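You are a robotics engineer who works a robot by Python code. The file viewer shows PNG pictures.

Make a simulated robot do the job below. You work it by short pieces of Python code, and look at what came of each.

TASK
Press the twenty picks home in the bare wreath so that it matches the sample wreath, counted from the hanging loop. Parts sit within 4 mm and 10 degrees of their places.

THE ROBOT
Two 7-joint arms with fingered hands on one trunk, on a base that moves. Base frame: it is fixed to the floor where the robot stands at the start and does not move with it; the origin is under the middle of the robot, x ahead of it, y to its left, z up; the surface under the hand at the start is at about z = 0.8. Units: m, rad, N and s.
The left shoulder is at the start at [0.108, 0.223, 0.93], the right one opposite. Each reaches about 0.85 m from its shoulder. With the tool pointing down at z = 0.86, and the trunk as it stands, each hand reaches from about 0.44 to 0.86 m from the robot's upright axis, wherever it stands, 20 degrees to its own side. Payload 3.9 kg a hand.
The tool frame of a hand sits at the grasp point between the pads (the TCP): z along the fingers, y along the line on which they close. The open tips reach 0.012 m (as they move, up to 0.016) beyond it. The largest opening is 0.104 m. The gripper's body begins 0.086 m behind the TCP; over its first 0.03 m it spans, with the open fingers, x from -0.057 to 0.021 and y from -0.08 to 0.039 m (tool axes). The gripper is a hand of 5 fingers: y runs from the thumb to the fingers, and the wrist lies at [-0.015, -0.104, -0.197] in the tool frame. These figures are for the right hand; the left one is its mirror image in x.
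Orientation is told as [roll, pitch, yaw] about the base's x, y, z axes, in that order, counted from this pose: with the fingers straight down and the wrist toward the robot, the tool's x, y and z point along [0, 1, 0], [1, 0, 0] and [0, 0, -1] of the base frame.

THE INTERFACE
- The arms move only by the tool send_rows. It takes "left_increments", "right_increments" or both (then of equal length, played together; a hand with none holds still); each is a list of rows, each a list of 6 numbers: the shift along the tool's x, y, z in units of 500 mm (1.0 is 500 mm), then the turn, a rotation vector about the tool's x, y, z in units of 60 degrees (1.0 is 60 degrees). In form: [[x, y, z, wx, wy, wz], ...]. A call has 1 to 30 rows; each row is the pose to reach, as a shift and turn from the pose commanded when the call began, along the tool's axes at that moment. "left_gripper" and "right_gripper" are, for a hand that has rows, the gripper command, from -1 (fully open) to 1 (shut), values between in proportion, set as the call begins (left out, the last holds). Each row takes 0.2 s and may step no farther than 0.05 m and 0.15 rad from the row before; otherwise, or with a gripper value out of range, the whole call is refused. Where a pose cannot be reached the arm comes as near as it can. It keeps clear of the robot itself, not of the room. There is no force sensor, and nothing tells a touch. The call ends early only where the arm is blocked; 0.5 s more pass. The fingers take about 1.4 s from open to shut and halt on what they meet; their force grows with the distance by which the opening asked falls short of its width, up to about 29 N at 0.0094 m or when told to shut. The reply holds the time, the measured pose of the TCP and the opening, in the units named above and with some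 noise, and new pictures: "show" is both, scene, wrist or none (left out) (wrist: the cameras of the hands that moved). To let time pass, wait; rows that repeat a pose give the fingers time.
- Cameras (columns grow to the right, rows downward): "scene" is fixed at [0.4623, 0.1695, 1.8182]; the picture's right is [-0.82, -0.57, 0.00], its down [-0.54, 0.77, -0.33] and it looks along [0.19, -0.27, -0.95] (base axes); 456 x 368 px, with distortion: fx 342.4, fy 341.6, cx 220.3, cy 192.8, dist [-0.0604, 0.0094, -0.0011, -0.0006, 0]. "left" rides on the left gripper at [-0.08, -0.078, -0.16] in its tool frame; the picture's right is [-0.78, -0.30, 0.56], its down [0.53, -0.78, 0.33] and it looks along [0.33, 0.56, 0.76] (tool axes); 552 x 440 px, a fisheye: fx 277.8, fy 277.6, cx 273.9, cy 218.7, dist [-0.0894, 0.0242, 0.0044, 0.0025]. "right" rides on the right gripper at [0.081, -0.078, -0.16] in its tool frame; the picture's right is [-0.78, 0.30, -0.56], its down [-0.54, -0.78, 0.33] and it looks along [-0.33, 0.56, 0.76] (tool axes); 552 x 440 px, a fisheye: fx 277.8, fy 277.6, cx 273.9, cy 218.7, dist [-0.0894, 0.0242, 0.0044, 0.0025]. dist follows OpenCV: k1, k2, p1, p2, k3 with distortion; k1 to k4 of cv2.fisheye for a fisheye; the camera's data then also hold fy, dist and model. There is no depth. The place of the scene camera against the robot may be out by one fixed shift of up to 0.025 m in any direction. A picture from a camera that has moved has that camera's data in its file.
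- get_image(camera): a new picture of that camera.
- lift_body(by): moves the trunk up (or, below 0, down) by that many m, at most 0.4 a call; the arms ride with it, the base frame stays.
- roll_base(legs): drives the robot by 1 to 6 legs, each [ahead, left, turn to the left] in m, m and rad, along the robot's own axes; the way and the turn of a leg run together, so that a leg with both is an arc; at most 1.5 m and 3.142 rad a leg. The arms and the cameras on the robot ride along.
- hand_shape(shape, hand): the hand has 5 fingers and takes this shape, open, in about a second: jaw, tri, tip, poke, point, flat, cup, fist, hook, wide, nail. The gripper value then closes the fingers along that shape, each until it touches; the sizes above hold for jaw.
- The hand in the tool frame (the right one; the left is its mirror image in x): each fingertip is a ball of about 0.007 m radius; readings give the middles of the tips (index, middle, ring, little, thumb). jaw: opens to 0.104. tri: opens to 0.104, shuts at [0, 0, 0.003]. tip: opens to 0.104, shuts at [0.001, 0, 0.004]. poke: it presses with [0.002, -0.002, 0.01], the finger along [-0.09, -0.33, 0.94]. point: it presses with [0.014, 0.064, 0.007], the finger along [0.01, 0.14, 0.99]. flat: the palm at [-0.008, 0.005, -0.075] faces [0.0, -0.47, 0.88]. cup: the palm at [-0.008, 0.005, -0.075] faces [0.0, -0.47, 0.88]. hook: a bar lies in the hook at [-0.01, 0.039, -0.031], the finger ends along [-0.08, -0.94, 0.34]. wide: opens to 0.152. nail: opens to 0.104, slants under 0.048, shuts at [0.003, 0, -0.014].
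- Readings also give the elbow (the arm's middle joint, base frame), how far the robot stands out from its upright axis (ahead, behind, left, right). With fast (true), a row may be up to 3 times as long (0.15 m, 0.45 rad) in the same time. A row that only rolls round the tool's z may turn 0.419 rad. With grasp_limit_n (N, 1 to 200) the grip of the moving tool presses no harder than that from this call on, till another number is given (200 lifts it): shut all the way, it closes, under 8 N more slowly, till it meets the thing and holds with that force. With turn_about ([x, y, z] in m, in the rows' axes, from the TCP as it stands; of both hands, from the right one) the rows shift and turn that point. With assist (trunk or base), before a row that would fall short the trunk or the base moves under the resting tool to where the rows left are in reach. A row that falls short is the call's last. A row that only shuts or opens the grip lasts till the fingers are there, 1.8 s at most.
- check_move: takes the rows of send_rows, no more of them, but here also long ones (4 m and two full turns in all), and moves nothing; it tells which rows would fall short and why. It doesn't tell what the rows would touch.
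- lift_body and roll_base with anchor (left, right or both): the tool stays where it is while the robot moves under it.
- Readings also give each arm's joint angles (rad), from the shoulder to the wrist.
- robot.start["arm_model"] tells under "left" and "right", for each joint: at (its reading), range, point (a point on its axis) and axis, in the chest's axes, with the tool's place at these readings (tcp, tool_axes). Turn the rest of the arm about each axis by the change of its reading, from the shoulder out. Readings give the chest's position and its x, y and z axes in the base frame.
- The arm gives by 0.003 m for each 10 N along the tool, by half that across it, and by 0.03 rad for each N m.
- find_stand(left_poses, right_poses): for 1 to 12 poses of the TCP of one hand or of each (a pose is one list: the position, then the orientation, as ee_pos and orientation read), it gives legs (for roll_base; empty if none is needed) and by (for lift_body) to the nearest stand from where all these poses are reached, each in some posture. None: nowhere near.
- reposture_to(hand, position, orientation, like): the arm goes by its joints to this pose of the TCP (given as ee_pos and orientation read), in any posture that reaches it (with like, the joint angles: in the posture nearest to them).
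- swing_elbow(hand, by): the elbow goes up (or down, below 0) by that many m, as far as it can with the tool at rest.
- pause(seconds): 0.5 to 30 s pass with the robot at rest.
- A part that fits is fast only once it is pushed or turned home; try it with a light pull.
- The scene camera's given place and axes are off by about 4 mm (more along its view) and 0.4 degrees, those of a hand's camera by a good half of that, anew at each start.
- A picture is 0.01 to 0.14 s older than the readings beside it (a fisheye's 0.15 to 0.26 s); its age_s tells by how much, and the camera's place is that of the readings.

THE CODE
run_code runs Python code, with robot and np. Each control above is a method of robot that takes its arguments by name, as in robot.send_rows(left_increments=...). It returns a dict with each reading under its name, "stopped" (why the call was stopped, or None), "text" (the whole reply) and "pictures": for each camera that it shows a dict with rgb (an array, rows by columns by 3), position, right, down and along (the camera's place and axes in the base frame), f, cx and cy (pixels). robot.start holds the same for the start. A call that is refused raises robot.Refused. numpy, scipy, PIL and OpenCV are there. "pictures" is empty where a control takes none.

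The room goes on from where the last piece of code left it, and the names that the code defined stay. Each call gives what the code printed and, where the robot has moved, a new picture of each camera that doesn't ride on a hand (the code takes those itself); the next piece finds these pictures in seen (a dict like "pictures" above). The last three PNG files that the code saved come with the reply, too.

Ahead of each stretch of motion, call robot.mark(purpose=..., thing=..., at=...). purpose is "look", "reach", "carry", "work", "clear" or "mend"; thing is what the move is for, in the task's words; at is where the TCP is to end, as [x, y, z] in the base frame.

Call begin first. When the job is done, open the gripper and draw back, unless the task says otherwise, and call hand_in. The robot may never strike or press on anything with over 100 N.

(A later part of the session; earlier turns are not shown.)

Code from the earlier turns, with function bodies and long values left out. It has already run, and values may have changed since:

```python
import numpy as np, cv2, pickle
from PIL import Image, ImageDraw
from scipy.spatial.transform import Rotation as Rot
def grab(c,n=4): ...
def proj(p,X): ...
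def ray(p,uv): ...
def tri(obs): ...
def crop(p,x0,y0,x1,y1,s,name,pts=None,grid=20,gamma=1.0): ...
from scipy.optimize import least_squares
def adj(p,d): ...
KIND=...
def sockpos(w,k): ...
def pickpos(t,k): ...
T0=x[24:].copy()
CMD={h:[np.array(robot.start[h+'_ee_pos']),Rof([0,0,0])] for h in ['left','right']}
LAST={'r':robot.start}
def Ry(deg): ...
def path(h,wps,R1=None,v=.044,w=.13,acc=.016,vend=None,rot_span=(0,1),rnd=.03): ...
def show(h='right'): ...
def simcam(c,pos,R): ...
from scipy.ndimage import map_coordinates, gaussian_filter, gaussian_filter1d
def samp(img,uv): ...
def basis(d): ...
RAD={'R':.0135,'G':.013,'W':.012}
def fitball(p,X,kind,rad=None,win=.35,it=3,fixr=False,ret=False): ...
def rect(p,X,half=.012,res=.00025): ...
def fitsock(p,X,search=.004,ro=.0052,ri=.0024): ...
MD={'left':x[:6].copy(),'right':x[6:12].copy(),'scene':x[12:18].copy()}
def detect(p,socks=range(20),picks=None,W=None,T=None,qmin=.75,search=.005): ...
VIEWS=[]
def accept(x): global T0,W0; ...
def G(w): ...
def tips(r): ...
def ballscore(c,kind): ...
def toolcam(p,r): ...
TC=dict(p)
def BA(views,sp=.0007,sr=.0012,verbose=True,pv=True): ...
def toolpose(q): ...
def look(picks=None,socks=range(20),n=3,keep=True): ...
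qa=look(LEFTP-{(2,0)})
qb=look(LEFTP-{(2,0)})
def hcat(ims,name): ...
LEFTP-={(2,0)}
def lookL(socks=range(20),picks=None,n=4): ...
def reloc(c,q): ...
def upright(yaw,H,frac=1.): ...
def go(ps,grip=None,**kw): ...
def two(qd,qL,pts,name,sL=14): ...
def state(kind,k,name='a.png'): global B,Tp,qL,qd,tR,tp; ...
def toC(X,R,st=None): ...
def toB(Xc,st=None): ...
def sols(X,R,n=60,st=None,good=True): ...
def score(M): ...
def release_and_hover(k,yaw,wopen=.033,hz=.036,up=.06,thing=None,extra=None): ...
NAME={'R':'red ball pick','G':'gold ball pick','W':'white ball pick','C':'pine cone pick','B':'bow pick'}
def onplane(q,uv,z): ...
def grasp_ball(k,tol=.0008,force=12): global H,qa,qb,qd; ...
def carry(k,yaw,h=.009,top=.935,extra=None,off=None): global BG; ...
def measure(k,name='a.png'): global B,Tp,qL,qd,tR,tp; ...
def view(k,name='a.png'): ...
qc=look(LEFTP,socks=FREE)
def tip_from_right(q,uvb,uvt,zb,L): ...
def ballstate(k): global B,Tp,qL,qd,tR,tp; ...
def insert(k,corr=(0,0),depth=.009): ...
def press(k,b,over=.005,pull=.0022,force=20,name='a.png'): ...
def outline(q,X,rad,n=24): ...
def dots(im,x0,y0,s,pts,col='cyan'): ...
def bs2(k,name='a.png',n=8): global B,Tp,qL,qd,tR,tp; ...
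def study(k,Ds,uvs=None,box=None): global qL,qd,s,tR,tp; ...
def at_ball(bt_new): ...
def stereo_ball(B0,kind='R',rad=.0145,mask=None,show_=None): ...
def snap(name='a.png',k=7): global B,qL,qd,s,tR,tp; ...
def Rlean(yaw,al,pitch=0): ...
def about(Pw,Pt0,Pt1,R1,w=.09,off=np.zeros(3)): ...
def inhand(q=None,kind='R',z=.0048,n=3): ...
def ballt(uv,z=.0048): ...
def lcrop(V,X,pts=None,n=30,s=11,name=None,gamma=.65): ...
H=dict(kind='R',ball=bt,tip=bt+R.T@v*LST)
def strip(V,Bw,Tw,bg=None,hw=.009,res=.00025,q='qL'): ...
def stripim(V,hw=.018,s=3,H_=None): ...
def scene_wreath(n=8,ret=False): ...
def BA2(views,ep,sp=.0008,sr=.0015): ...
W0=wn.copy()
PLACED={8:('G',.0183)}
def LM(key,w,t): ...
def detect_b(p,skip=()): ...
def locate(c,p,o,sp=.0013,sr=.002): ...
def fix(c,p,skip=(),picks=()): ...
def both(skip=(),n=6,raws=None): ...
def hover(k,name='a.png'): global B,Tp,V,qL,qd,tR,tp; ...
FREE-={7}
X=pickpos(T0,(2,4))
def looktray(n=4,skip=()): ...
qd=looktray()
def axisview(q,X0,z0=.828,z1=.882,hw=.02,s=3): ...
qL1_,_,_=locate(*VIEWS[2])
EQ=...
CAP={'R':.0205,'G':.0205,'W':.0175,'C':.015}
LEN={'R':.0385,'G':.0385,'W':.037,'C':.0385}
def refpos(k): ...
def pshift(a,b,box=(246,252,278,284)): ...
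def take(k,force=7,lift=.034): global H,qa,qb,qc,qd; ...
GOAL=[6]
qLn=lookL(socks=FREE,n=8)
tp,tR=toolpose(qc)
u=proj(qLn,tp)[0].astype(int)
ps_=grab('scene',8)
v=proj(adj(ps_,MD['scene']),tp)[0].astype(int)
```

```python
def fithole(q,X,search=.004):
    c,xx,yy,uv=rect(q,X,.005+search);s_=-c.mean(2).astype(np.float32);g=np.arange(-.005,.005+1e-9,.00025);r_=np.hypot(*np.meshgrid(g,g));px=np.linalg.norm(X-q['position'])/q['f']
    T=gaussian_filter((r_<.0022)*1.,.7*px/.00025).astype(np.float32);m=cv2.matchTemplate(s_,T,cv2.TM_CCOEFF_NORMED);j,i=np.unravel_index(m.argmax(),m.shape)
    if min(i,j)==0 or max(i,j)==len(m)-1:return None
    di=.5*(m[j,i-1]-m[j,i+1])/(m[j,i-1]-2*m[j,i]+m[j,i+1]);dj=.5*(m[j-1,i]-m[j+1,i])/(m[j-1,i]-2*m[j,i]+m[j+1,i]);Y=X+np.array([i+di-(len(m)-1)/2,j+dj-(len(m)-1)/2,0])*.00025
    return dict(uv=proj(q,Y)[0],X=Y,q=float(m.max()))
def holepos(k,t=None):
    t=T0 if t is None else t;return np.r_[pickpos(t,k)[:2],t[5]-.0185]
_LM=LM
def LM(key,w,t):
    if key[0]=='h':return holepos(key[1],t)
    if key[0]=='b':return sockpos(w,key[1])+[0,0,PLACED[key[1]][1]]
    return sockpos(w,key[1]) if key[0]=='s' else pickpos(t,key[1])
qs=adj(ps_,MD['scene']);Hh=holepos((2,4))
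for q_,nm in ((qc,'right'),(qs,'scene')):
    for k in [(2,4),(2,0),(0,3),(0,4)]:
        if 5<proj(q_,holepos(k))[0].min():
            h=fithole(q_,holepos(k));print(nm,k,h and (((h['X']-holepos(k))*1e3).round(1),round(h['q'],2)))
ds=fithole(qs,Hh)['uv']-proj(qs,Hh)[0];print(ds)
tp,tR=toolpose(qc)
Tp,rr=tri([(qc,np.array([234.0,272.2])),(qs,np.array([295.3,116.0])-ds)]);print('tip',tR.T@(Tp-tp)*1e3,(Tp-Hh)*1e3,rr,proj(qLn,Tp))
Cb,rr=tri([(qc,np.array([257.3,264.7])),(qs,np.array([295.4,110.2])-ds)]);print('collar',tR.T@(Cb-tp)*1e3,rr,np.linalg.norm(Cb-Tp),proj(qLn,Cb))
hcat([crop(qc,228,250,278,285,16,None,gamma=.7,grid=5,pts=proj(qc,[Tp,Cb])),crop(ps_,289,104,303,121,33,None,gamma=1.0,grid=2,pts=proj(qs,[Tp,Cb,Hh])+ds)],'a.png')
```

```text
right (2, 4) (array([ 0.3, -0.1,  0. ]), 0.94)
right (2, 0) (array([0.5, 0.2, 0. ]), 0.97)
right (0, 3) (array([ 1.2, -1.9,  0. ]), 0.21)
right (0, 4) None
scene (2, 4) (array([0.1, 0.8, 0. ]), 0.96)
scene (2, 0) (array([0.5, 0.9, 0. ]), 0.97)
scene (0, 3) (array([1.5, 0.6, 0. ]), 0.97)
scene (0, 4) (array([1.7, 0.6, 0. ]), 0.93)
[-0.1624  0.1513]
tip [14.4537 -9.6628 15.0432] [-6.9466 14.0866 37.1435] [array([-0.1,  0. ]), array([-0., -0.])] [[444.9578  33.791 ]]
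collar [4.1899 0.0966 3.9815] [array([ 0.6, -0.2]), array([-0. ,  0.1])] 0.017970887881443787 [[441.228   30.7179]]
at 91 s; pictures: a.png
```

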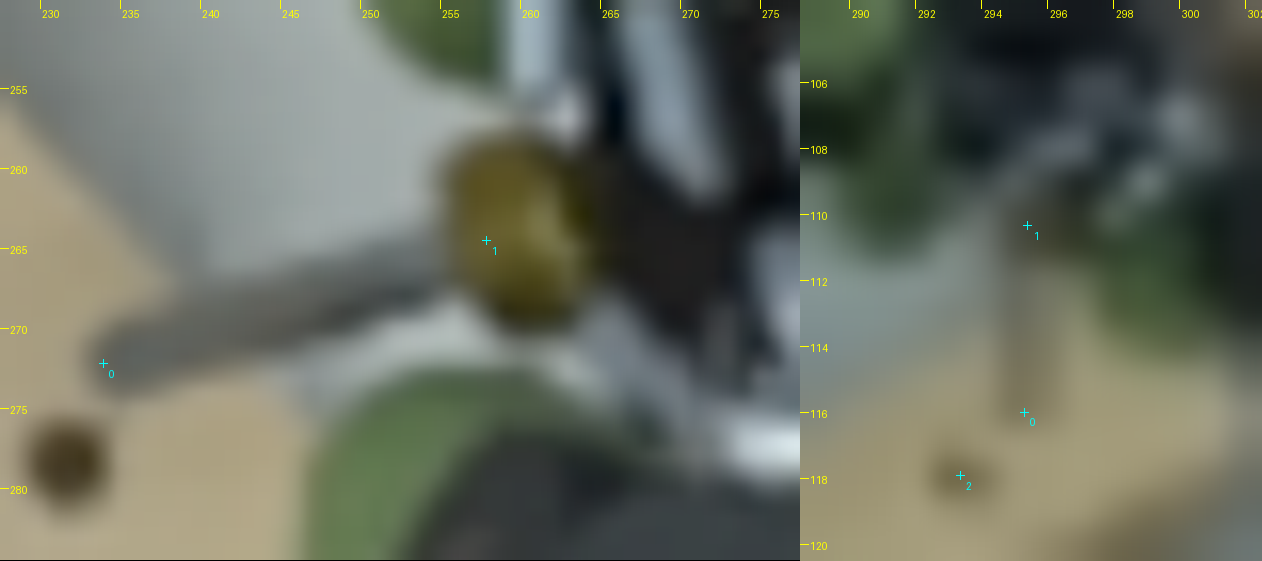

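```python
tcam=adj(TC,MD['right'])
def axis_from_right(uv_c,uv_t,yc,Ls):
    d=ray(tcam,uv_c)[0];C=tcam['position']+d*(yc-tcam['position'][1])/d[1];dt=ray(tcam,uv_t)[0];o=tcam['position']-C
    t=-(o@dt)+np.sqrt(max((o@dt)**2-o@o+Ls**2,0));return C,tcam['position']+t*dt
for Ls in (.019,.020,.021):
    C,T_=axis_from_right([257.7,264.6],[233.5,272.3],0.0,Ls);print(C*1e3,T_*1e3,np.degrees(np.arccos((T_-C)[2]/Ls)),proj(qLn,tp+np.array([C,T_])@tR.T))
C,T_=axis_from_right([257.7,264.6],[233.5,272.3],0.0,.020);ax=(T_-C)/.02;H=dict(kind='C',ball=C-ax*.0185,tip=T_)
ang=np.degrees(np.arccos(ax[2]));R=upright(15,H,frac=15/ang);Hh=holepos((2,0));tgt=Hh+[0,0,.020]-R@H['tip'];c=CMD['right'][0]
robot.mark(purpose='mend',thing='pine cone pick that rode up in the fingers, back into a rack hole',at=(tgt-[0,0,.028]).tolist())
r=go(path('right',[np.r_[c[:2],.905],np.r_[tgt[:2],.905],tgt],R,v=.03,acc=.008,rnd=[.02,.025],rot_span=(.05,.95)));show();print(r['right_fingertips'])
def looktray(n=4,skip=(),holes=True):
    p=grab('right',n);q=adj(p,MD['right']);e=np.zeros(6);rms=-1
    for it in range(2):
        o=detect(q,socks=[],picks=LEFTP-set(skip))
        for k in set(KIND)-LEFTP-set(skip):
            X=holepos(k);d=X-q['position'];u=proj(q,X)[0]
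            if u.min()>10 and u[0]<540 and u[1]<430 and np.linalg.norm(d)<.42 and -d[2]/np.linalg.norm(d)>.45:
                h=fithole(q,X,.004 if it==0 else .002)
                if h and h['q']>.88:o[('h',k)]=h
        if len(o)>=1:q,e,rms=locate('right',p,o,sp=.001,sr=.0015)
    q.update(o=o,e=e,rms=rms,raw=p);return q
def locate(c,p,o,sp=.0013,sr=.002):
    ks=list(o);L=[LM(k,W0,T0) for k in ks];uv=np.array([o[k]['uv'] for k in ks]);sg=np.array([{'s':.25,'b':.25,'p':.2,'h':.3}[k[0]] for k in ks])[:,None]
    f=lambda e:np.r_[((proj(adj(p,MD[c]+e),L)-uv)/sg).ravel(),e[:3]/sp,e[3:]/sr]
    S=least_squares(f,np.zeros(6),x_scale=1e-3,loss='soft_l1',f_scale=2);return adj(p,MD[c]+S.x),S.x,np.sqrt(np.mean(S.fun[:-6]**2))*.25
qd=look(LEFTP,socks=FREE,n=8);tp,tR=toolpose(qd);qL=lookL(socks=FREE,n=16);V=dict(qd=qd,qL=qL,tp=tp,tR=tR);print(len(qd['o']),qd['rms'],(tp+tR@H['tip']-Hh)*1e3,tR@ax)
im,lat=stripim(V,hw=.022);print(tR@lat)
hcat([im,crop(qd,215,240,285,300,12,None,gamma=.7,grid=5,pts=proj(qd,[tp+tR@C,tp+tR@T_,Hh]))],'a.png')
```

```text
[4.2923 0.     4.0291] [13.6459 -8.677  18.1082] 42.182939557031176 [[441.2578  30.7307]
 [445.0348  34.6642]]
[4.2923 0.     4.0291] [12.8497 -7.8024 20.3354] 35.38169499387961 [[441.2578  30.7307]
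 [445.0494  35.2946]]
[4.2923 0.     4.0291] [12.2036 -7.0926 22.1428] 30.394863968483936 [[441.2578  30.7307]
 [445.0609  35.805 ]]
t 95.5 pos [0.7408, -0.1984, 0.8744] ori [-0.194, -0.178, 0.279] w 0.0156 cmd [ 0.7404 -0.1993  0.8745] q [-0.609, 2.059, 1.185, 1.826, 1.405, -0.935, 0.391]
[[0.0087, 0.0137, 0.004], [-0.0081, 0.0139, 0.0028], [-0.0248, -0.0063, -0.0575], [-0.0377, -0.0076, -0.0639], [-0.0006, -0.0138, 0.003]]
7 0.10986878144993463 [ 1.3609  0.509  19.447 ] [-0.2925  0.1872 -0.9377]
[ 0.9363  0.2552 -0.2411]
at 96 s; pictures: scene, a.png
```

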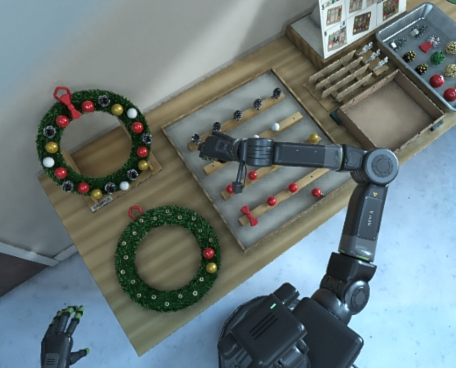

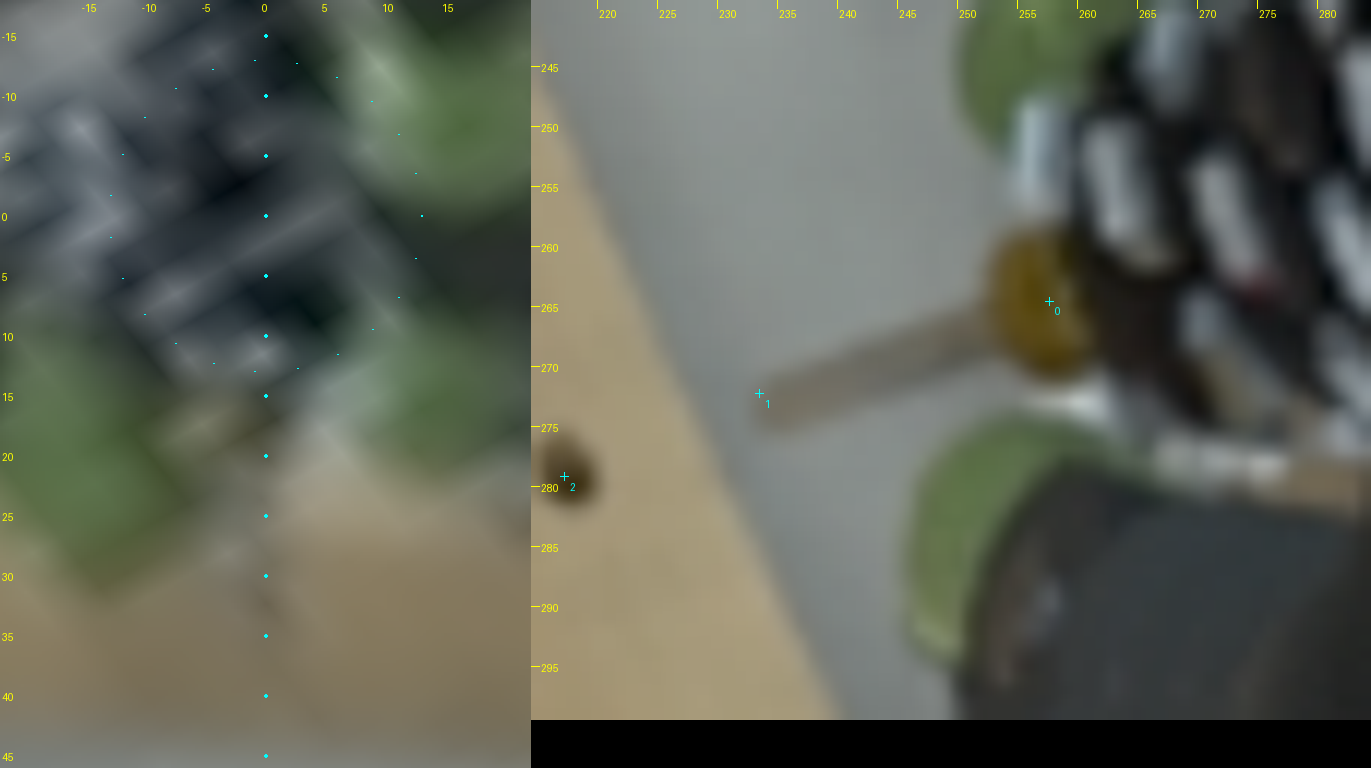

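```python
Bw=tp+tR@H['ball'];axw=tR@ax;latw=tR@lat
pt=Bw+axw*.039+latw*.0018;Tp,rr=tri([(qd,np.array([233.6,273.4])),(qL,proj(qL,pt)[0])]);print('stereo tip',tR.T@(Tp-tp)*1e3,(Tp-Hh)*1e3,rr)
pc=Bw+axw*.0195+latw*-.0025;Cb,rr=tri([(qd,np.array([255.0,265.8])),(qL,proj(qL,pc)[0])]);print('stereo collar',tR.T@(Cb-tp)*1e3,(Cb-Hh)*1e3,rr,np.linalg.norm(Cb-Tp))
for yc in (-.001,0,.001):
    C,T_=axis_from_right([255.0,265.8],[233.4,273.5],yc,.020);print(yc,C*1e3,T_*1e3,(tp+tR@T_-Hh)*1e3,tR@(T_-C)/.02,'left lat',(tp+tR@C-Bw)@latw*1e3,(tp+tR@T_-Bw)@latw*1e3,'ax',(tp+tR@C-Bw)@axw*1e3,(tp+tR@T_-Bw)@axw*1e3)
```

```text
stereo tip [11.3993 -7.0684 22.5576] [ 2.887  -0.9836 17.7079] [array([ 0.6, -0.5]), array([0.2, 0.1])]
stereo collar [ 6.3444 -2.4129  3.0753] [ 4.2314 -1.8041 38.3065] [array([-0.1,  0.1]), array([-0., -0.])] 0.020658744292010513
-0.001 [ 5.0675 -1.      5.9087] [11.312  -7.3154 23.8285] [ 2.9522 -1.3117 16.4541] [-0.177   0.086  -0.9804] left lat -0.10595673780287862 1.747029060036218 ax 20.754200849717755 40.50008967559616
0 [4.1366 0.     8.0437] [10.6045 -6.5511 25.799 ] [ 4.275  -2.0535 14.821 ] [-0.1926  0.0946 -0.9767] left lat 1.6038215999421523 3.1901906258807142 ax 21.70652452556358 41.50574158302649
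0.001 [ 3.2057  1.     10.1788] [ 9.9007 -5.791  27.7589] [ 5.5907 -2.7912 13.1965] [-0.2086  0.1034 -0.9725] left lat 3.31359993768721 4.625614612618281 ax 22.65884820140951 42.50600164011095
at 96 s; pictures: none, as the robot has not moved
```

```python
T_=np.array([.0113,-.0072,.0232]);C=np.array([.0055,-.0015,.005]);H.update(tip=T_,ball=T_+(C-T_)/np.linalg.norm(C-T_)*.0385)
c,R=CMD['right'];off=tp-c;a_=R@(T_-C);a_/=np.linalg.norm(a_);print(a_);cr=np.cross(a_,[0,0,-1.]);R2=Rot.from_rotvec(cr*.5).as_matrix()@R
tgt=Hh+[0,0,.0025]-R2@T_-off;r=go(path('right',[tgt],R2,v=.006,acc=.003));show()
def conelook(name='a.png'):
    global qd,qL,tp,tR,V
    qd=look(LEFTP,socks=FREE,n=8,keep=False);tp,tR=toolpose(qd);qL=lookL(socks=FREE,n=16);V=dict(qd=qd,qL=qL,tp=tp,tR=tR);print(len(qd['o']),qd['rms'],'tip-hole',(tp+tR@H['tip']-Hh)*1e3,(tp-CMD['right'][0])*1e3)
    im,lat=stripim(V,hw=.016);hcat([im,crop(qd,215,248,275,298,15,None,gamma=.7,grid=5,pts=proj(qd,[tp+tR@C,tp+tR@H['tip'],Hh]))],name)
conelook()
```

```text
[-0.1408  0.0721 -0.9874]
t 96.5 pos [0.7366, -0.1964, 0.8612] ori [-0.245, -0.227, 0.29] w 0.0156 cmd [ 0.7357 -0.1971  0.8603] q [-0.621, 2.018, 1.159, 1.923, 1.246, -0.89, 0.492]
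6 0.16790334134076404 tip-hole [ 0.6268 -0.5019  4.2027] [2.1729 0.0009 1.134 ]
at 96 s; pictures: scene, a.png
```

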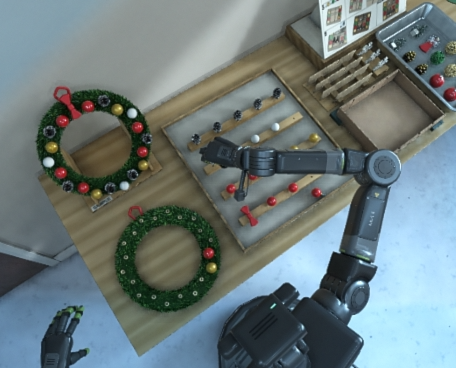

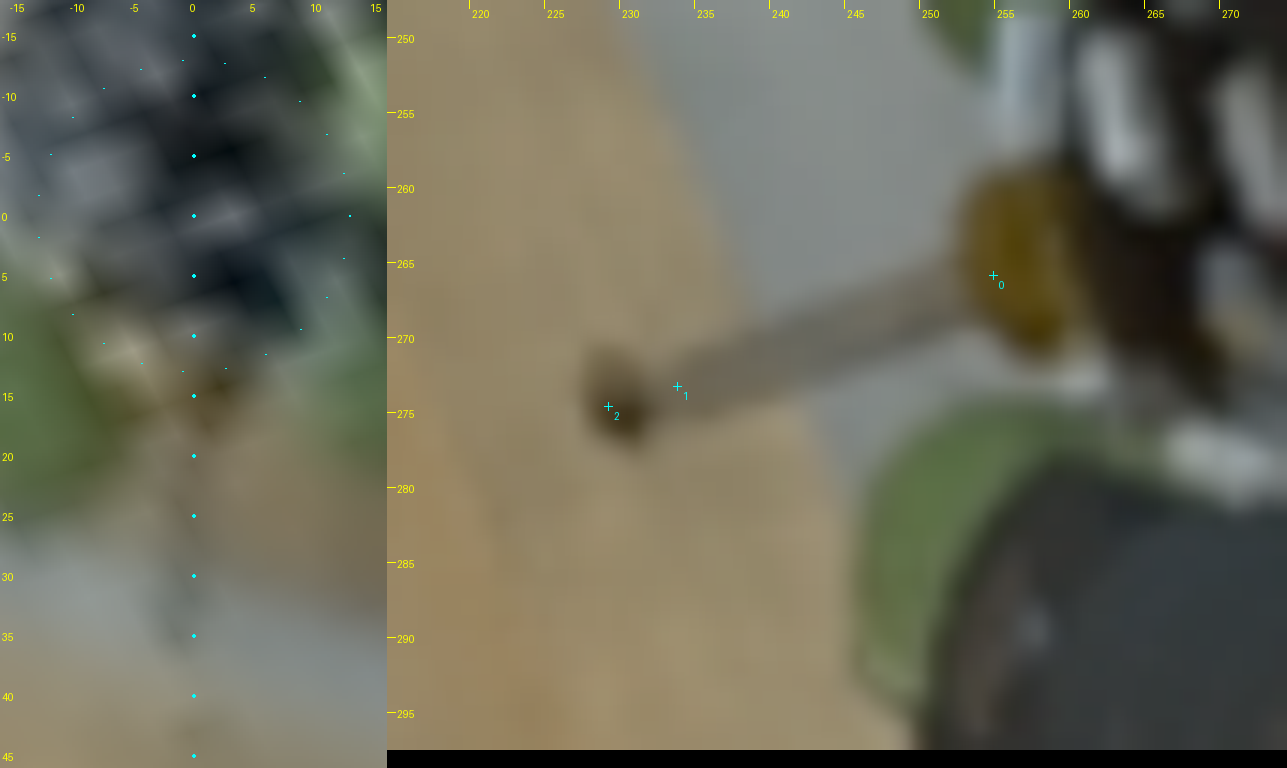

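```python
H['tip']=H['tip']+tR.T@np.array([-.0017,.0007,.0013])
c,R=CMD['right'];a=c+[.0011,-.0001,0]
r=go([(a-[0,0,z],R) for z in (.001,.003,.005,.007,.009)]);conelook()
```

```text
6 0.09865989314148016 tip-hole [-1.067   0.5757 -4.8038] [ 1.0688  0.4631 -0.1739]
at 98 s; pictures: scene, a.png
```

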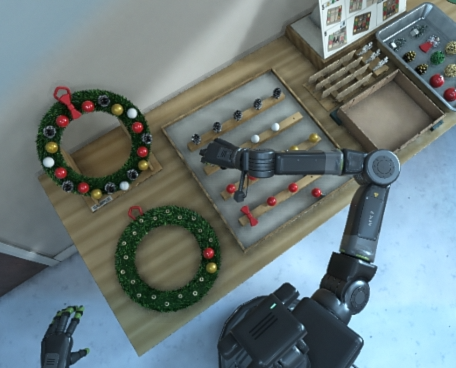

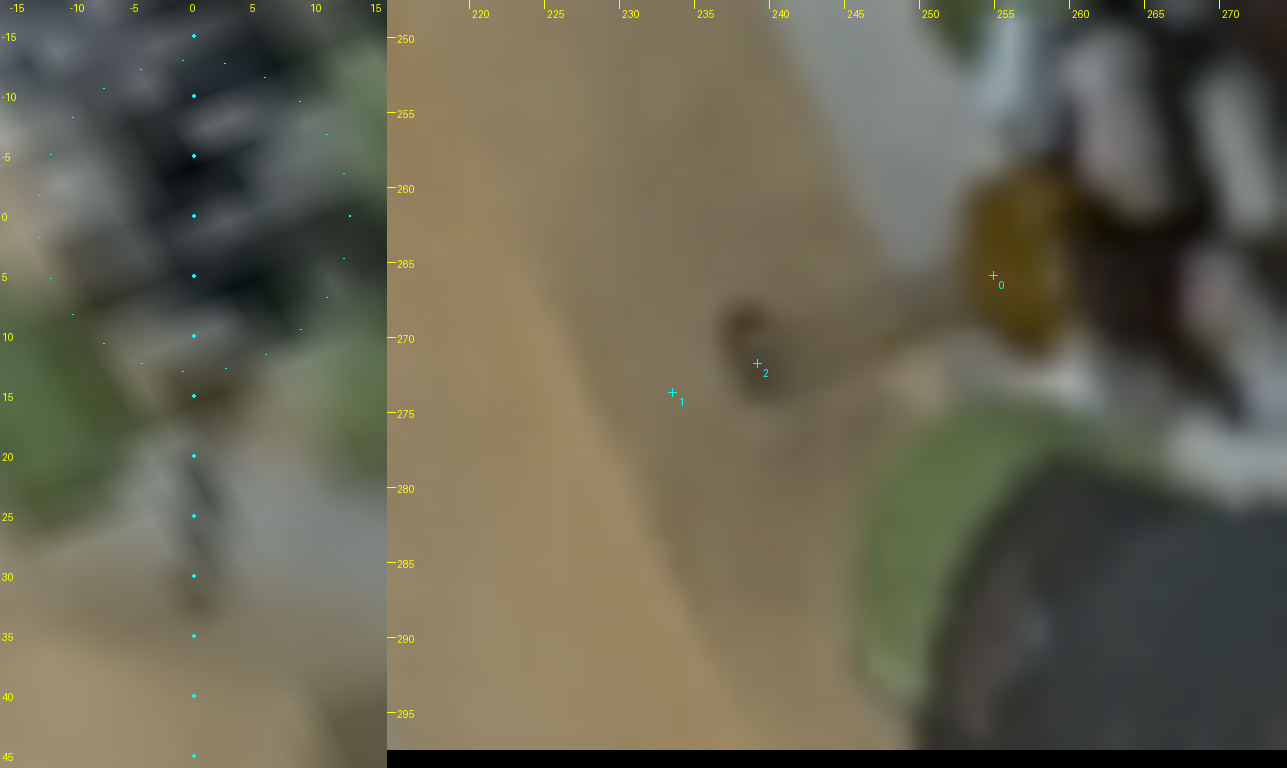

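```python
c,R=CMD['right'];a=c+[.0005,0,-.003]
go([(a,R),(a,R)],G(.021));off=np.array([.0015,.0003,.0003])
r=go([(a,R)],G(.036));q_=grab('right',3);crop(q_,215,225,305,305,8,'b.png',gamma=.7,grid=10)
KIND[(2,0)]='C';LEFTP.add((2,0));X=refpos((2,0));print(X)
s_=proj(adj(q_,MD['right']),[X,X+[0,0,.026]]);print(s_)
```

```text
[ 0.7344 -0.192   0.8495]
[[260.7165 261.4683]
 [292.1698 249.8748]]
at 100 s; pictures: scene, b.png
```

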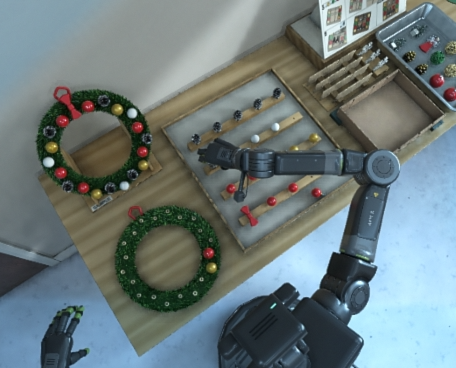

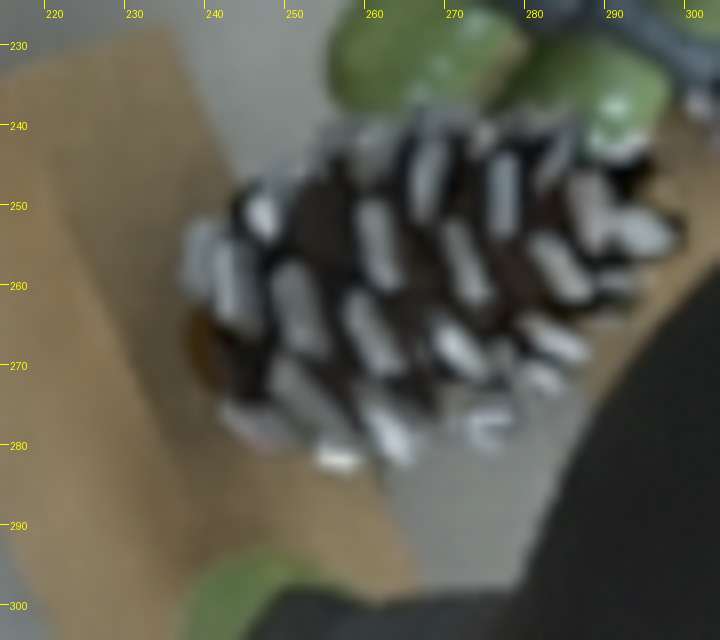

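```python
EQ['C']=np.array([.001,-.0007,.0108]);R=Ry(20);tgt=X-R@EQ['C']-np.array([.001,.0003,0])
robot.mark(purpose='reach',thing='pine cone pick',at=tgt.tolist())
r=go(path('right',[tgt],R,w=.1));show()
qa=looktray(skip=[(2,0)]);tp,tR=toolpose(qa);e=tR.T@(X-tp)-EQ['C'];print(list(qa['o']),e*1e3,(tp-CMD['right'][0])*1e3)
c,R=CMD['right']
if np.hypot(*e[:2])>.001: go([(c+tR@(e*[1,1,0]),R)]);c=CMD['right'][0];qa=looktray(skip=[(2,0)]);print('corrected')
r=go([(c,R)]*3,G(.0155),grasp_limit_n=5);qb=looktray(skip=[(2,0)]);print(r['right_grip_width'],r['right_fingertips'],pshift(qa,qb))
hcat([crop(q_,222,230,307,305,8,None,gamma=.7,grid=10) for q_ in (qa,qb)],'a.png')
```

```text
t 101.2 pos [0.7351, -0.1908, 0.8612] ori [0.005, -0.003, 0.348] w 0.0378 cmd [ 0.7344 -0.193   0.8603] q [-0.651, 2.128, 1.192, 1.616, 1.801, -1.021, 0.106]
[('p', (1, 0)), ('p', (1, 1))] [-0.0394 -0.2229 -1.252 ] [ 1.1909  0.3788 -1.2535]
0.018 [[0.0091, 0.0166, 0.0046], [-0.008, 0.0152, 0.0043], [-0.0251, -0.0069, -0.0606], [-0.0368, -0.0067, -0.0677], [-0.0011, -0.0184, 0.002]] (array([-1.4,  0.4]), 0.72)
at 103 s; pictures: scene, a.png
```

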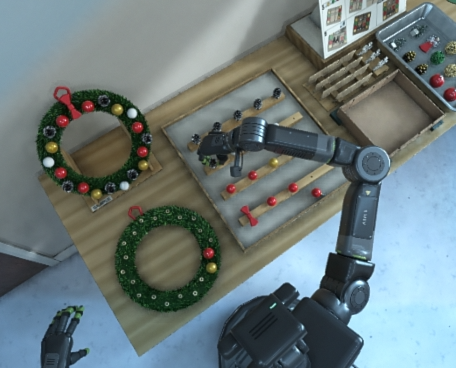

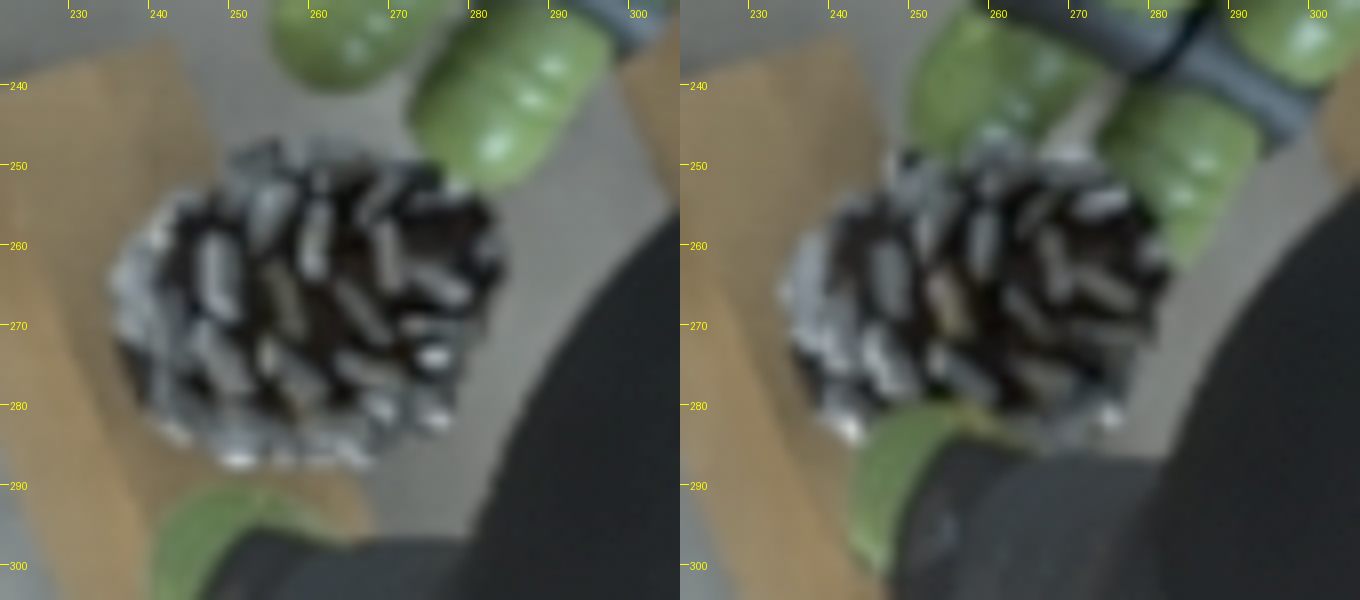

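```python
LEFTP.discard((2,0));H=dict(kind='C',ball=EQ['C']+e);H['tip']=H['ball']+[0,0,.0385]
robot.mark(purpose='carry',thing='pine cone pick to socket 6',at=(sockpos(W0,6)+[0,0,.029]).tolist())
r=go([(c+[0,0,z],R) for z in np.array([.12,.3,.53,.77,1])*.034]);qc=looktray(n=8,skip=[(2,0)]);print(r['right_grip_width'],r['right_fingertips'],pshift(qb,qc))
u=proj(tcam,H['tip'])[0];print(u)
hcat([crop(qb,222,230,307,305,8,None,gamma=.7,grid=10),crop(qc,215,230,300,305,8,None,gamma=.7,grid=5,pts=[u])],'a.png')
```

```text
0.018 [[0.0091, 0.0166, 0.0046], [-0.008, 0.0152, 0.0043], [-0.0251, -0.0055, -0.0612], [-0.0368, -0.0067, -0.0677], [-0.0011, -0.0184, 0.002]] (array([-0.2,  0.2]), 0.93)
[233.7669 277.4822]
at 104 s; pictures: scene, a.png
```

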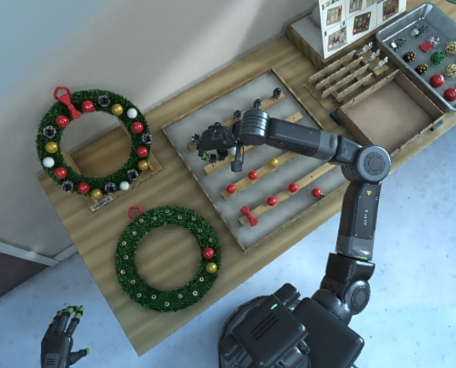

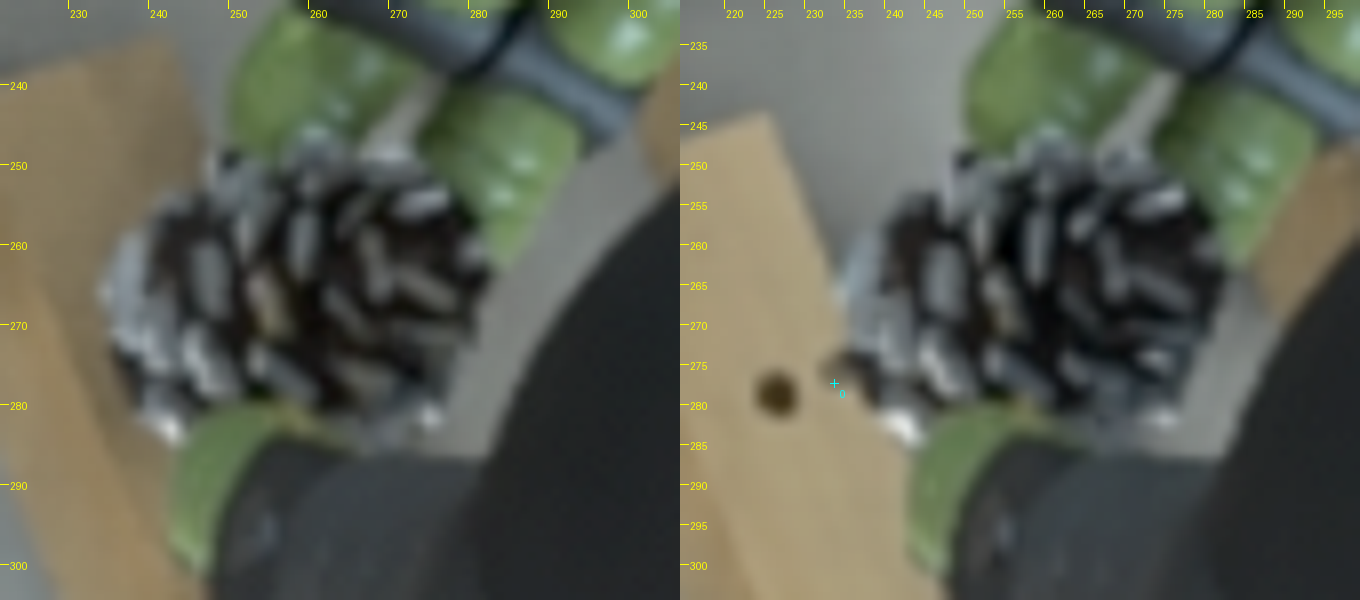

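```python
def settip(uv,dball=None):
    if dball is not None:H['ball']=H['ball']+dball
    Lc=LEN[H['kind']]-.0016;t_=ballt(uv,H['ball'][2]+Lc);v=(t_-H['ball']);v/=np.linalg.norm(v);H['tip']=H['ball']+v*LEN[H['kind']];print('tip-head',((H['tip']-H['ball'])*1e3).round(1))
def px2tool(dpx,z):
    u=proj(tcam,[.001,-.0007,z])[0];return ballt(u+dpx,z)-ballt(u,z)
settip([233.9,275.9],px2tool(np.array([-.8,.3]),.01))
OFFW=np.array([.0012,.0002,-.0008])
def carry(k,yaw,h=.008,top=.932,v=.04):
    S=sockpos(W0,k);R=upright(yaw,H);tgt=S+[0,0,h]-R@H['tip']-OFFW;c=CMD['right'][0];top+=H['tip'][2]-.044
    return go(path('right',[np.r_[c[:2],top],np.r_[tgt[:2],top],tgt],R,v=v,acc=.012,rnd=[.035,.04],rot_span=(.03,.9)))
r=carry(6,45);show();print(r['right_fingertips']);hover(6);print(pshift(qc,qd))
```

```text
tip-head [ 0.5  1.3 38.5]
t 107.2 pos [0.6042, 0.0075, 0.8864] ori [-0.009, 0.032, 0.786] w 0.017 cmd [0.6044 0.0064 0.8851] q [-0.546, 2.265, 1.333, 2.094, 1.888, -1.025, 0.314]
[[0.0095, 0.0169, 0.0043], [-0.0073, 0.0136, 0.0037], [-0.0252, -0.0056, -0.0614], [-0.0372, -0.0068, -0.0665], [-0.0011, -0.0184, 0.002]]
n 12 0.11 14 0.12 tool-cmd [ 0.5  1.2 -0.1] tip-sock [-0.8  1.1  8.7] head-sock [-0.7  1.  47.2]
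strip +x is world [ 1.    0.02 -0.  ]
(array([-2.4, -0.8]), 0.68)
at 107 s; pictures: scene, a.png
```

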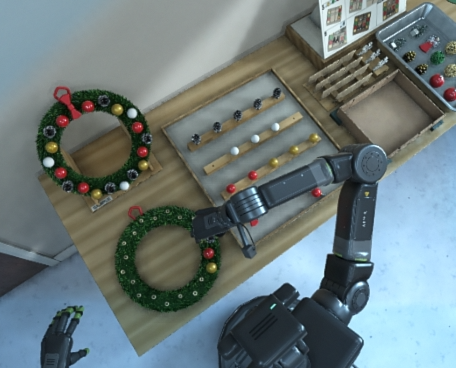

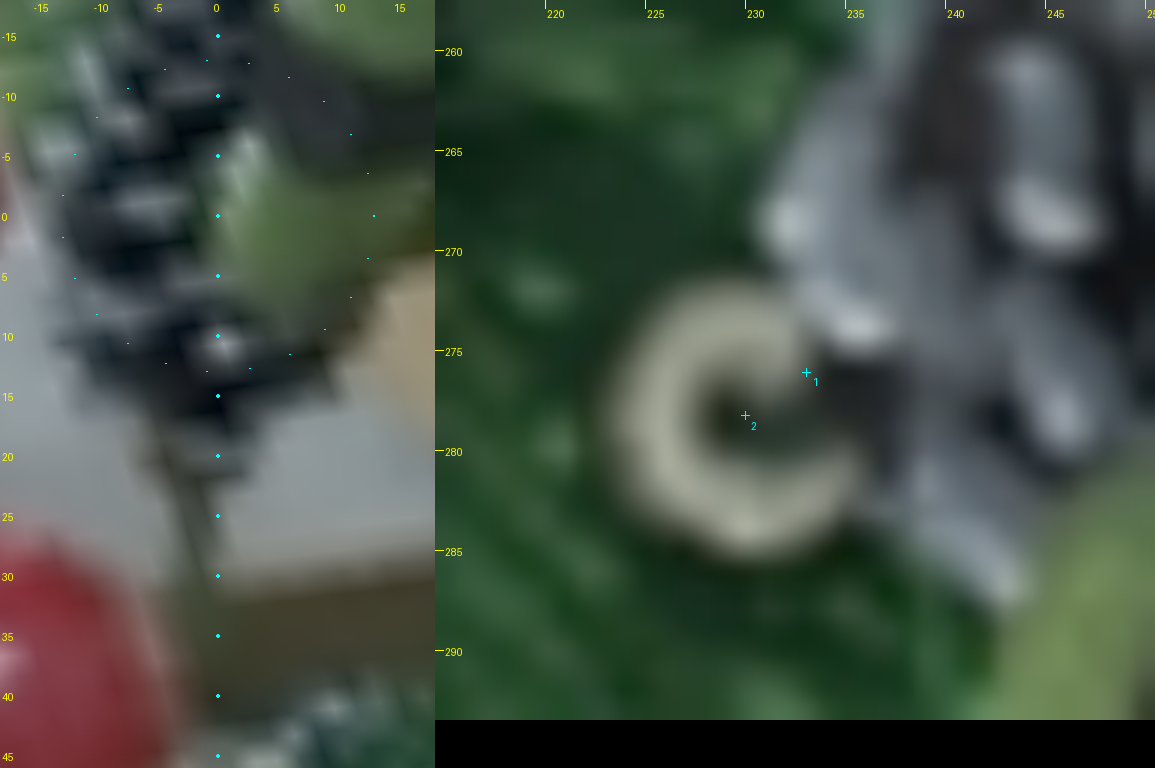

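```python
def tipfix(k,uv,lat,axl):
    """tip from its pixel in the hand camera and its place (mm aside, mm along) in the side strip"""
    global Tp
    Bw=tp+tR@H['ball'];Tw=tp+tR@H['tip'];ax=(Tw-Bw)/np.linalg.norm(Tw-Bw);l=np.cross((Bw+Tw)/2-qL['position'],ax);l/=np.linalg.norm(l)
    X,rr=tri([(qd,np.array(uv)),(qL,proj(qL,Bw+ax*axl/1e3+l*lat/1e3)[0])]);S=sockpos(W0,k);print('stereo tip centre - sock',((X-S)*1e3).round(1),rr,'model',((Tw-ax*.0016-S)*1e3).round(1));return X
X_=tipfix(6,[231.5,279.3],-1.8,39.5)
im,lat=stripim(V,hw=.014,s=4);v=proj(qd,X_)[0].round().astype(int)
hcat([im.crop((0,380,im.width,im.height)),crop(qd,220,264,246,292,23,None,gamma=.55,grid=2,pts=proj(qd,[X_])),crop(qd,222,230,307,305,6,None,gamma=.7,grid=10)],'a.png')
```

```text
stereo tip centre - sock [-2.5 -1.   7. ] [array([-0.1,  0. ]), array([-0.1, -0. ])] model [-0.8  1.1 10.3]
at 107 s; pictures: a.png
```

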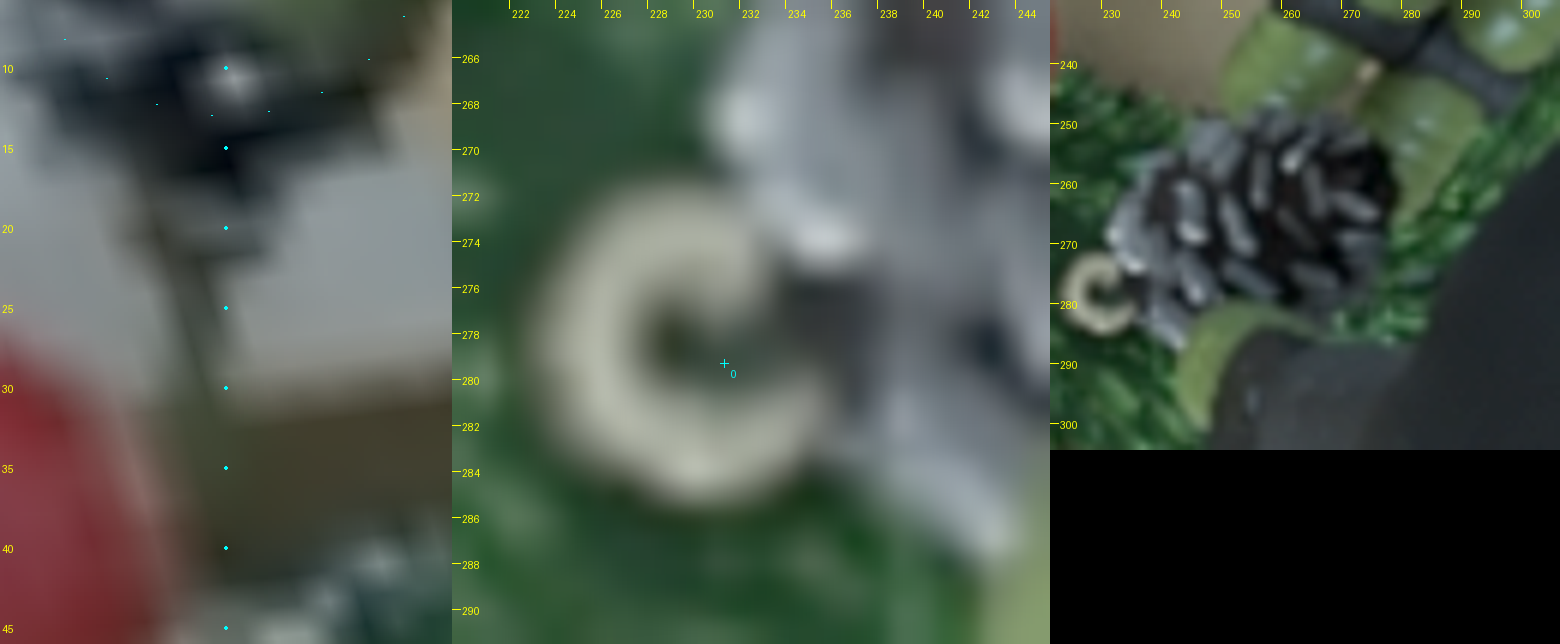

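```python
S=sockpos(W0,6);axw=np.array([0,-.06,-1]);axw/=np.linalg.norm(axw);Tw=X_+axw*.0016;H.update(tip=tR.T@(Tw-tp),ball=tR.T@(Tw-axw*.0385-tp))
def align_insert(k,depth,frac=1.,step=.0033):
    S=sockpos(W0,k);c,R=CMD['right'];Tw=tp+tR@H['tip'];a_=tR@(H['tip']-H['ball']);a_/=np.linalg.norm(a_);cr=np.cross(a_,[0,0,-1.])*frac
    R2=Rot.from_rotvec(cr).as_matrix()@R if np.linalg.norm(cr)>.015 else R
    h=(Tw-S)[2];a=c+R@H['tip']-R2@H['tip']-np.r_[(Tw-S)[:2],0]
    robot.mark(purpose='work',thing=f"press the {NAME[H['kind']]} home in socket {k}",at=(a-[0,0,h+.02]).tolist())
    z0=max(0,min(.003,h-.005));n=int(np.ceil((h+depth-z0)/step));return go([(a-[0,0,z],R2) for z in np.linspace(z0,h+depth,n+1)])
q_prev=qd;r=align_insert(6,.005,frac=.8);show();print(r['right_fingertips']);hover(6);print(pshift(q_prev,qd))
```

```text
t 108.5 pos [0.6076, 0.0065, 0.8758] ori [0.022, 0.003, 0.79] w 0.0164 cmd [0.6069 0.0051 0.8748] q [-0.576, 2.234, 1.319, 2.107, 1.876, -0.974, 0.3]
[[0.0095, 0.0169, 0.0043], [-0.0084, 0.013, 0.0039], [-0.0252, -0.0056, -0.0614], [-0.0372, -0.0068, -0.0665], [-0.0011, -0.0184, 0.002]]
n 12 0.17 12 0.09 tool-cmd [0.5 0.6 0.6] tip-sock [ 0.  -0.8 -4.3] head-sock [-0.  -0.2 34.2]
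strip +x is world [1.   0.02 0.  ]
(array([-0.2,  0.2]), 0.85)
at 108 s; pictures: scene, a.png
```

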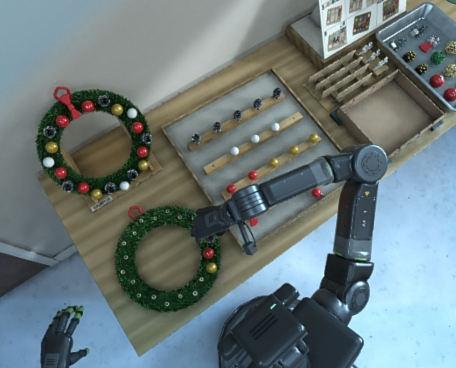

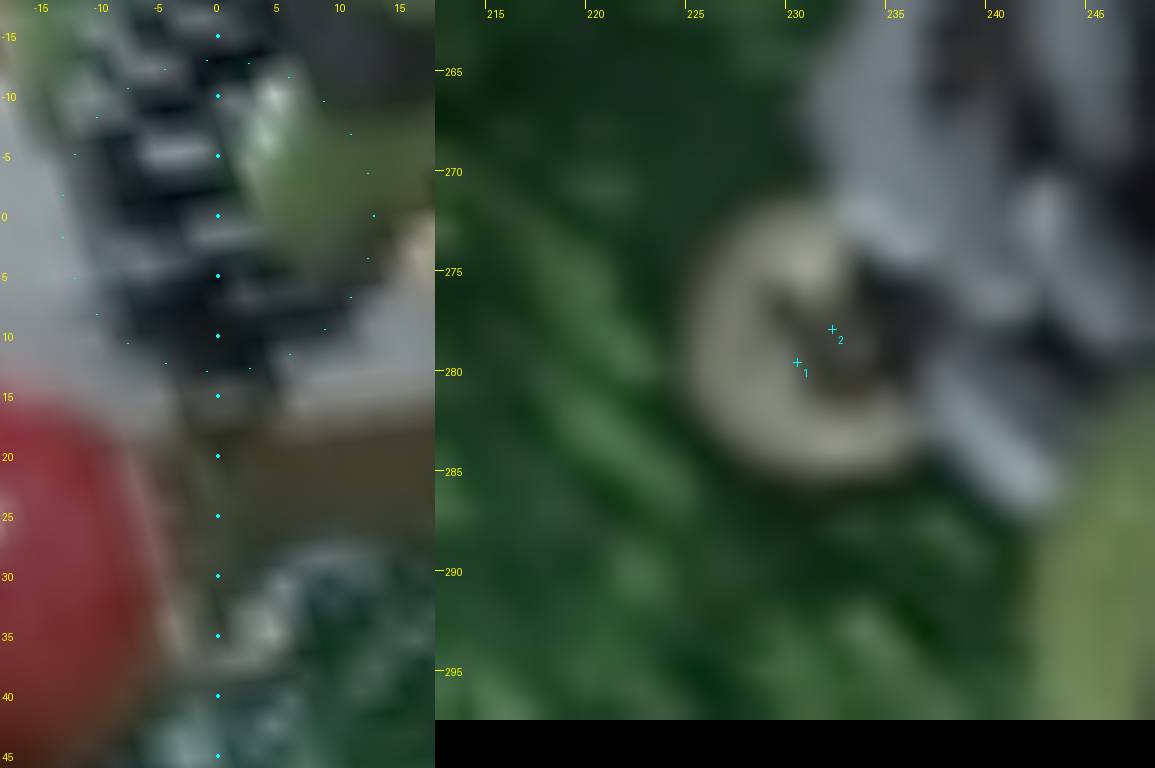

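```python
print(EQ,CAP,LEN,RAD,OFFW)
hover(6)
from PIL import Image
Image.fromarray(robot.get_image(camera='scene')['pictures']['scene']['rgb']).resize((1368,1104),Image.LANCZOS).save('b.png')
```

```text
{'R': array([ 0.0011, -0.0007,  0.0058]), 'G': array([ 0.0011, -0.0007,  0.0058]), 'W': array([ 0.0011, -0.0007,  0.0055]), 'C': array([ 0.001 , -0.0007,  0.0108])} {'R': 0.0205, 'G': 0.0205, 'W': 0.0175, 'C': 0.015} {'R': 0.0385, 'G': 0.0385, 'W': 0.037, 'C': 0.0385} {'R': 0.0145, 'G': 0.0145, 'W': 0.013} [ 0.0012  0.0002 -0.0008]
n 12 0.17 12 0.09 tool-cmd [0.5 0.6 0.5] tip-sock [ 0.  -0.8 -4.3] head-sock [-0.  -0.2 34.1]
strip +x is world [1.   0.02 0.  ]
at 108 s; pictures: a.png, b.png
```

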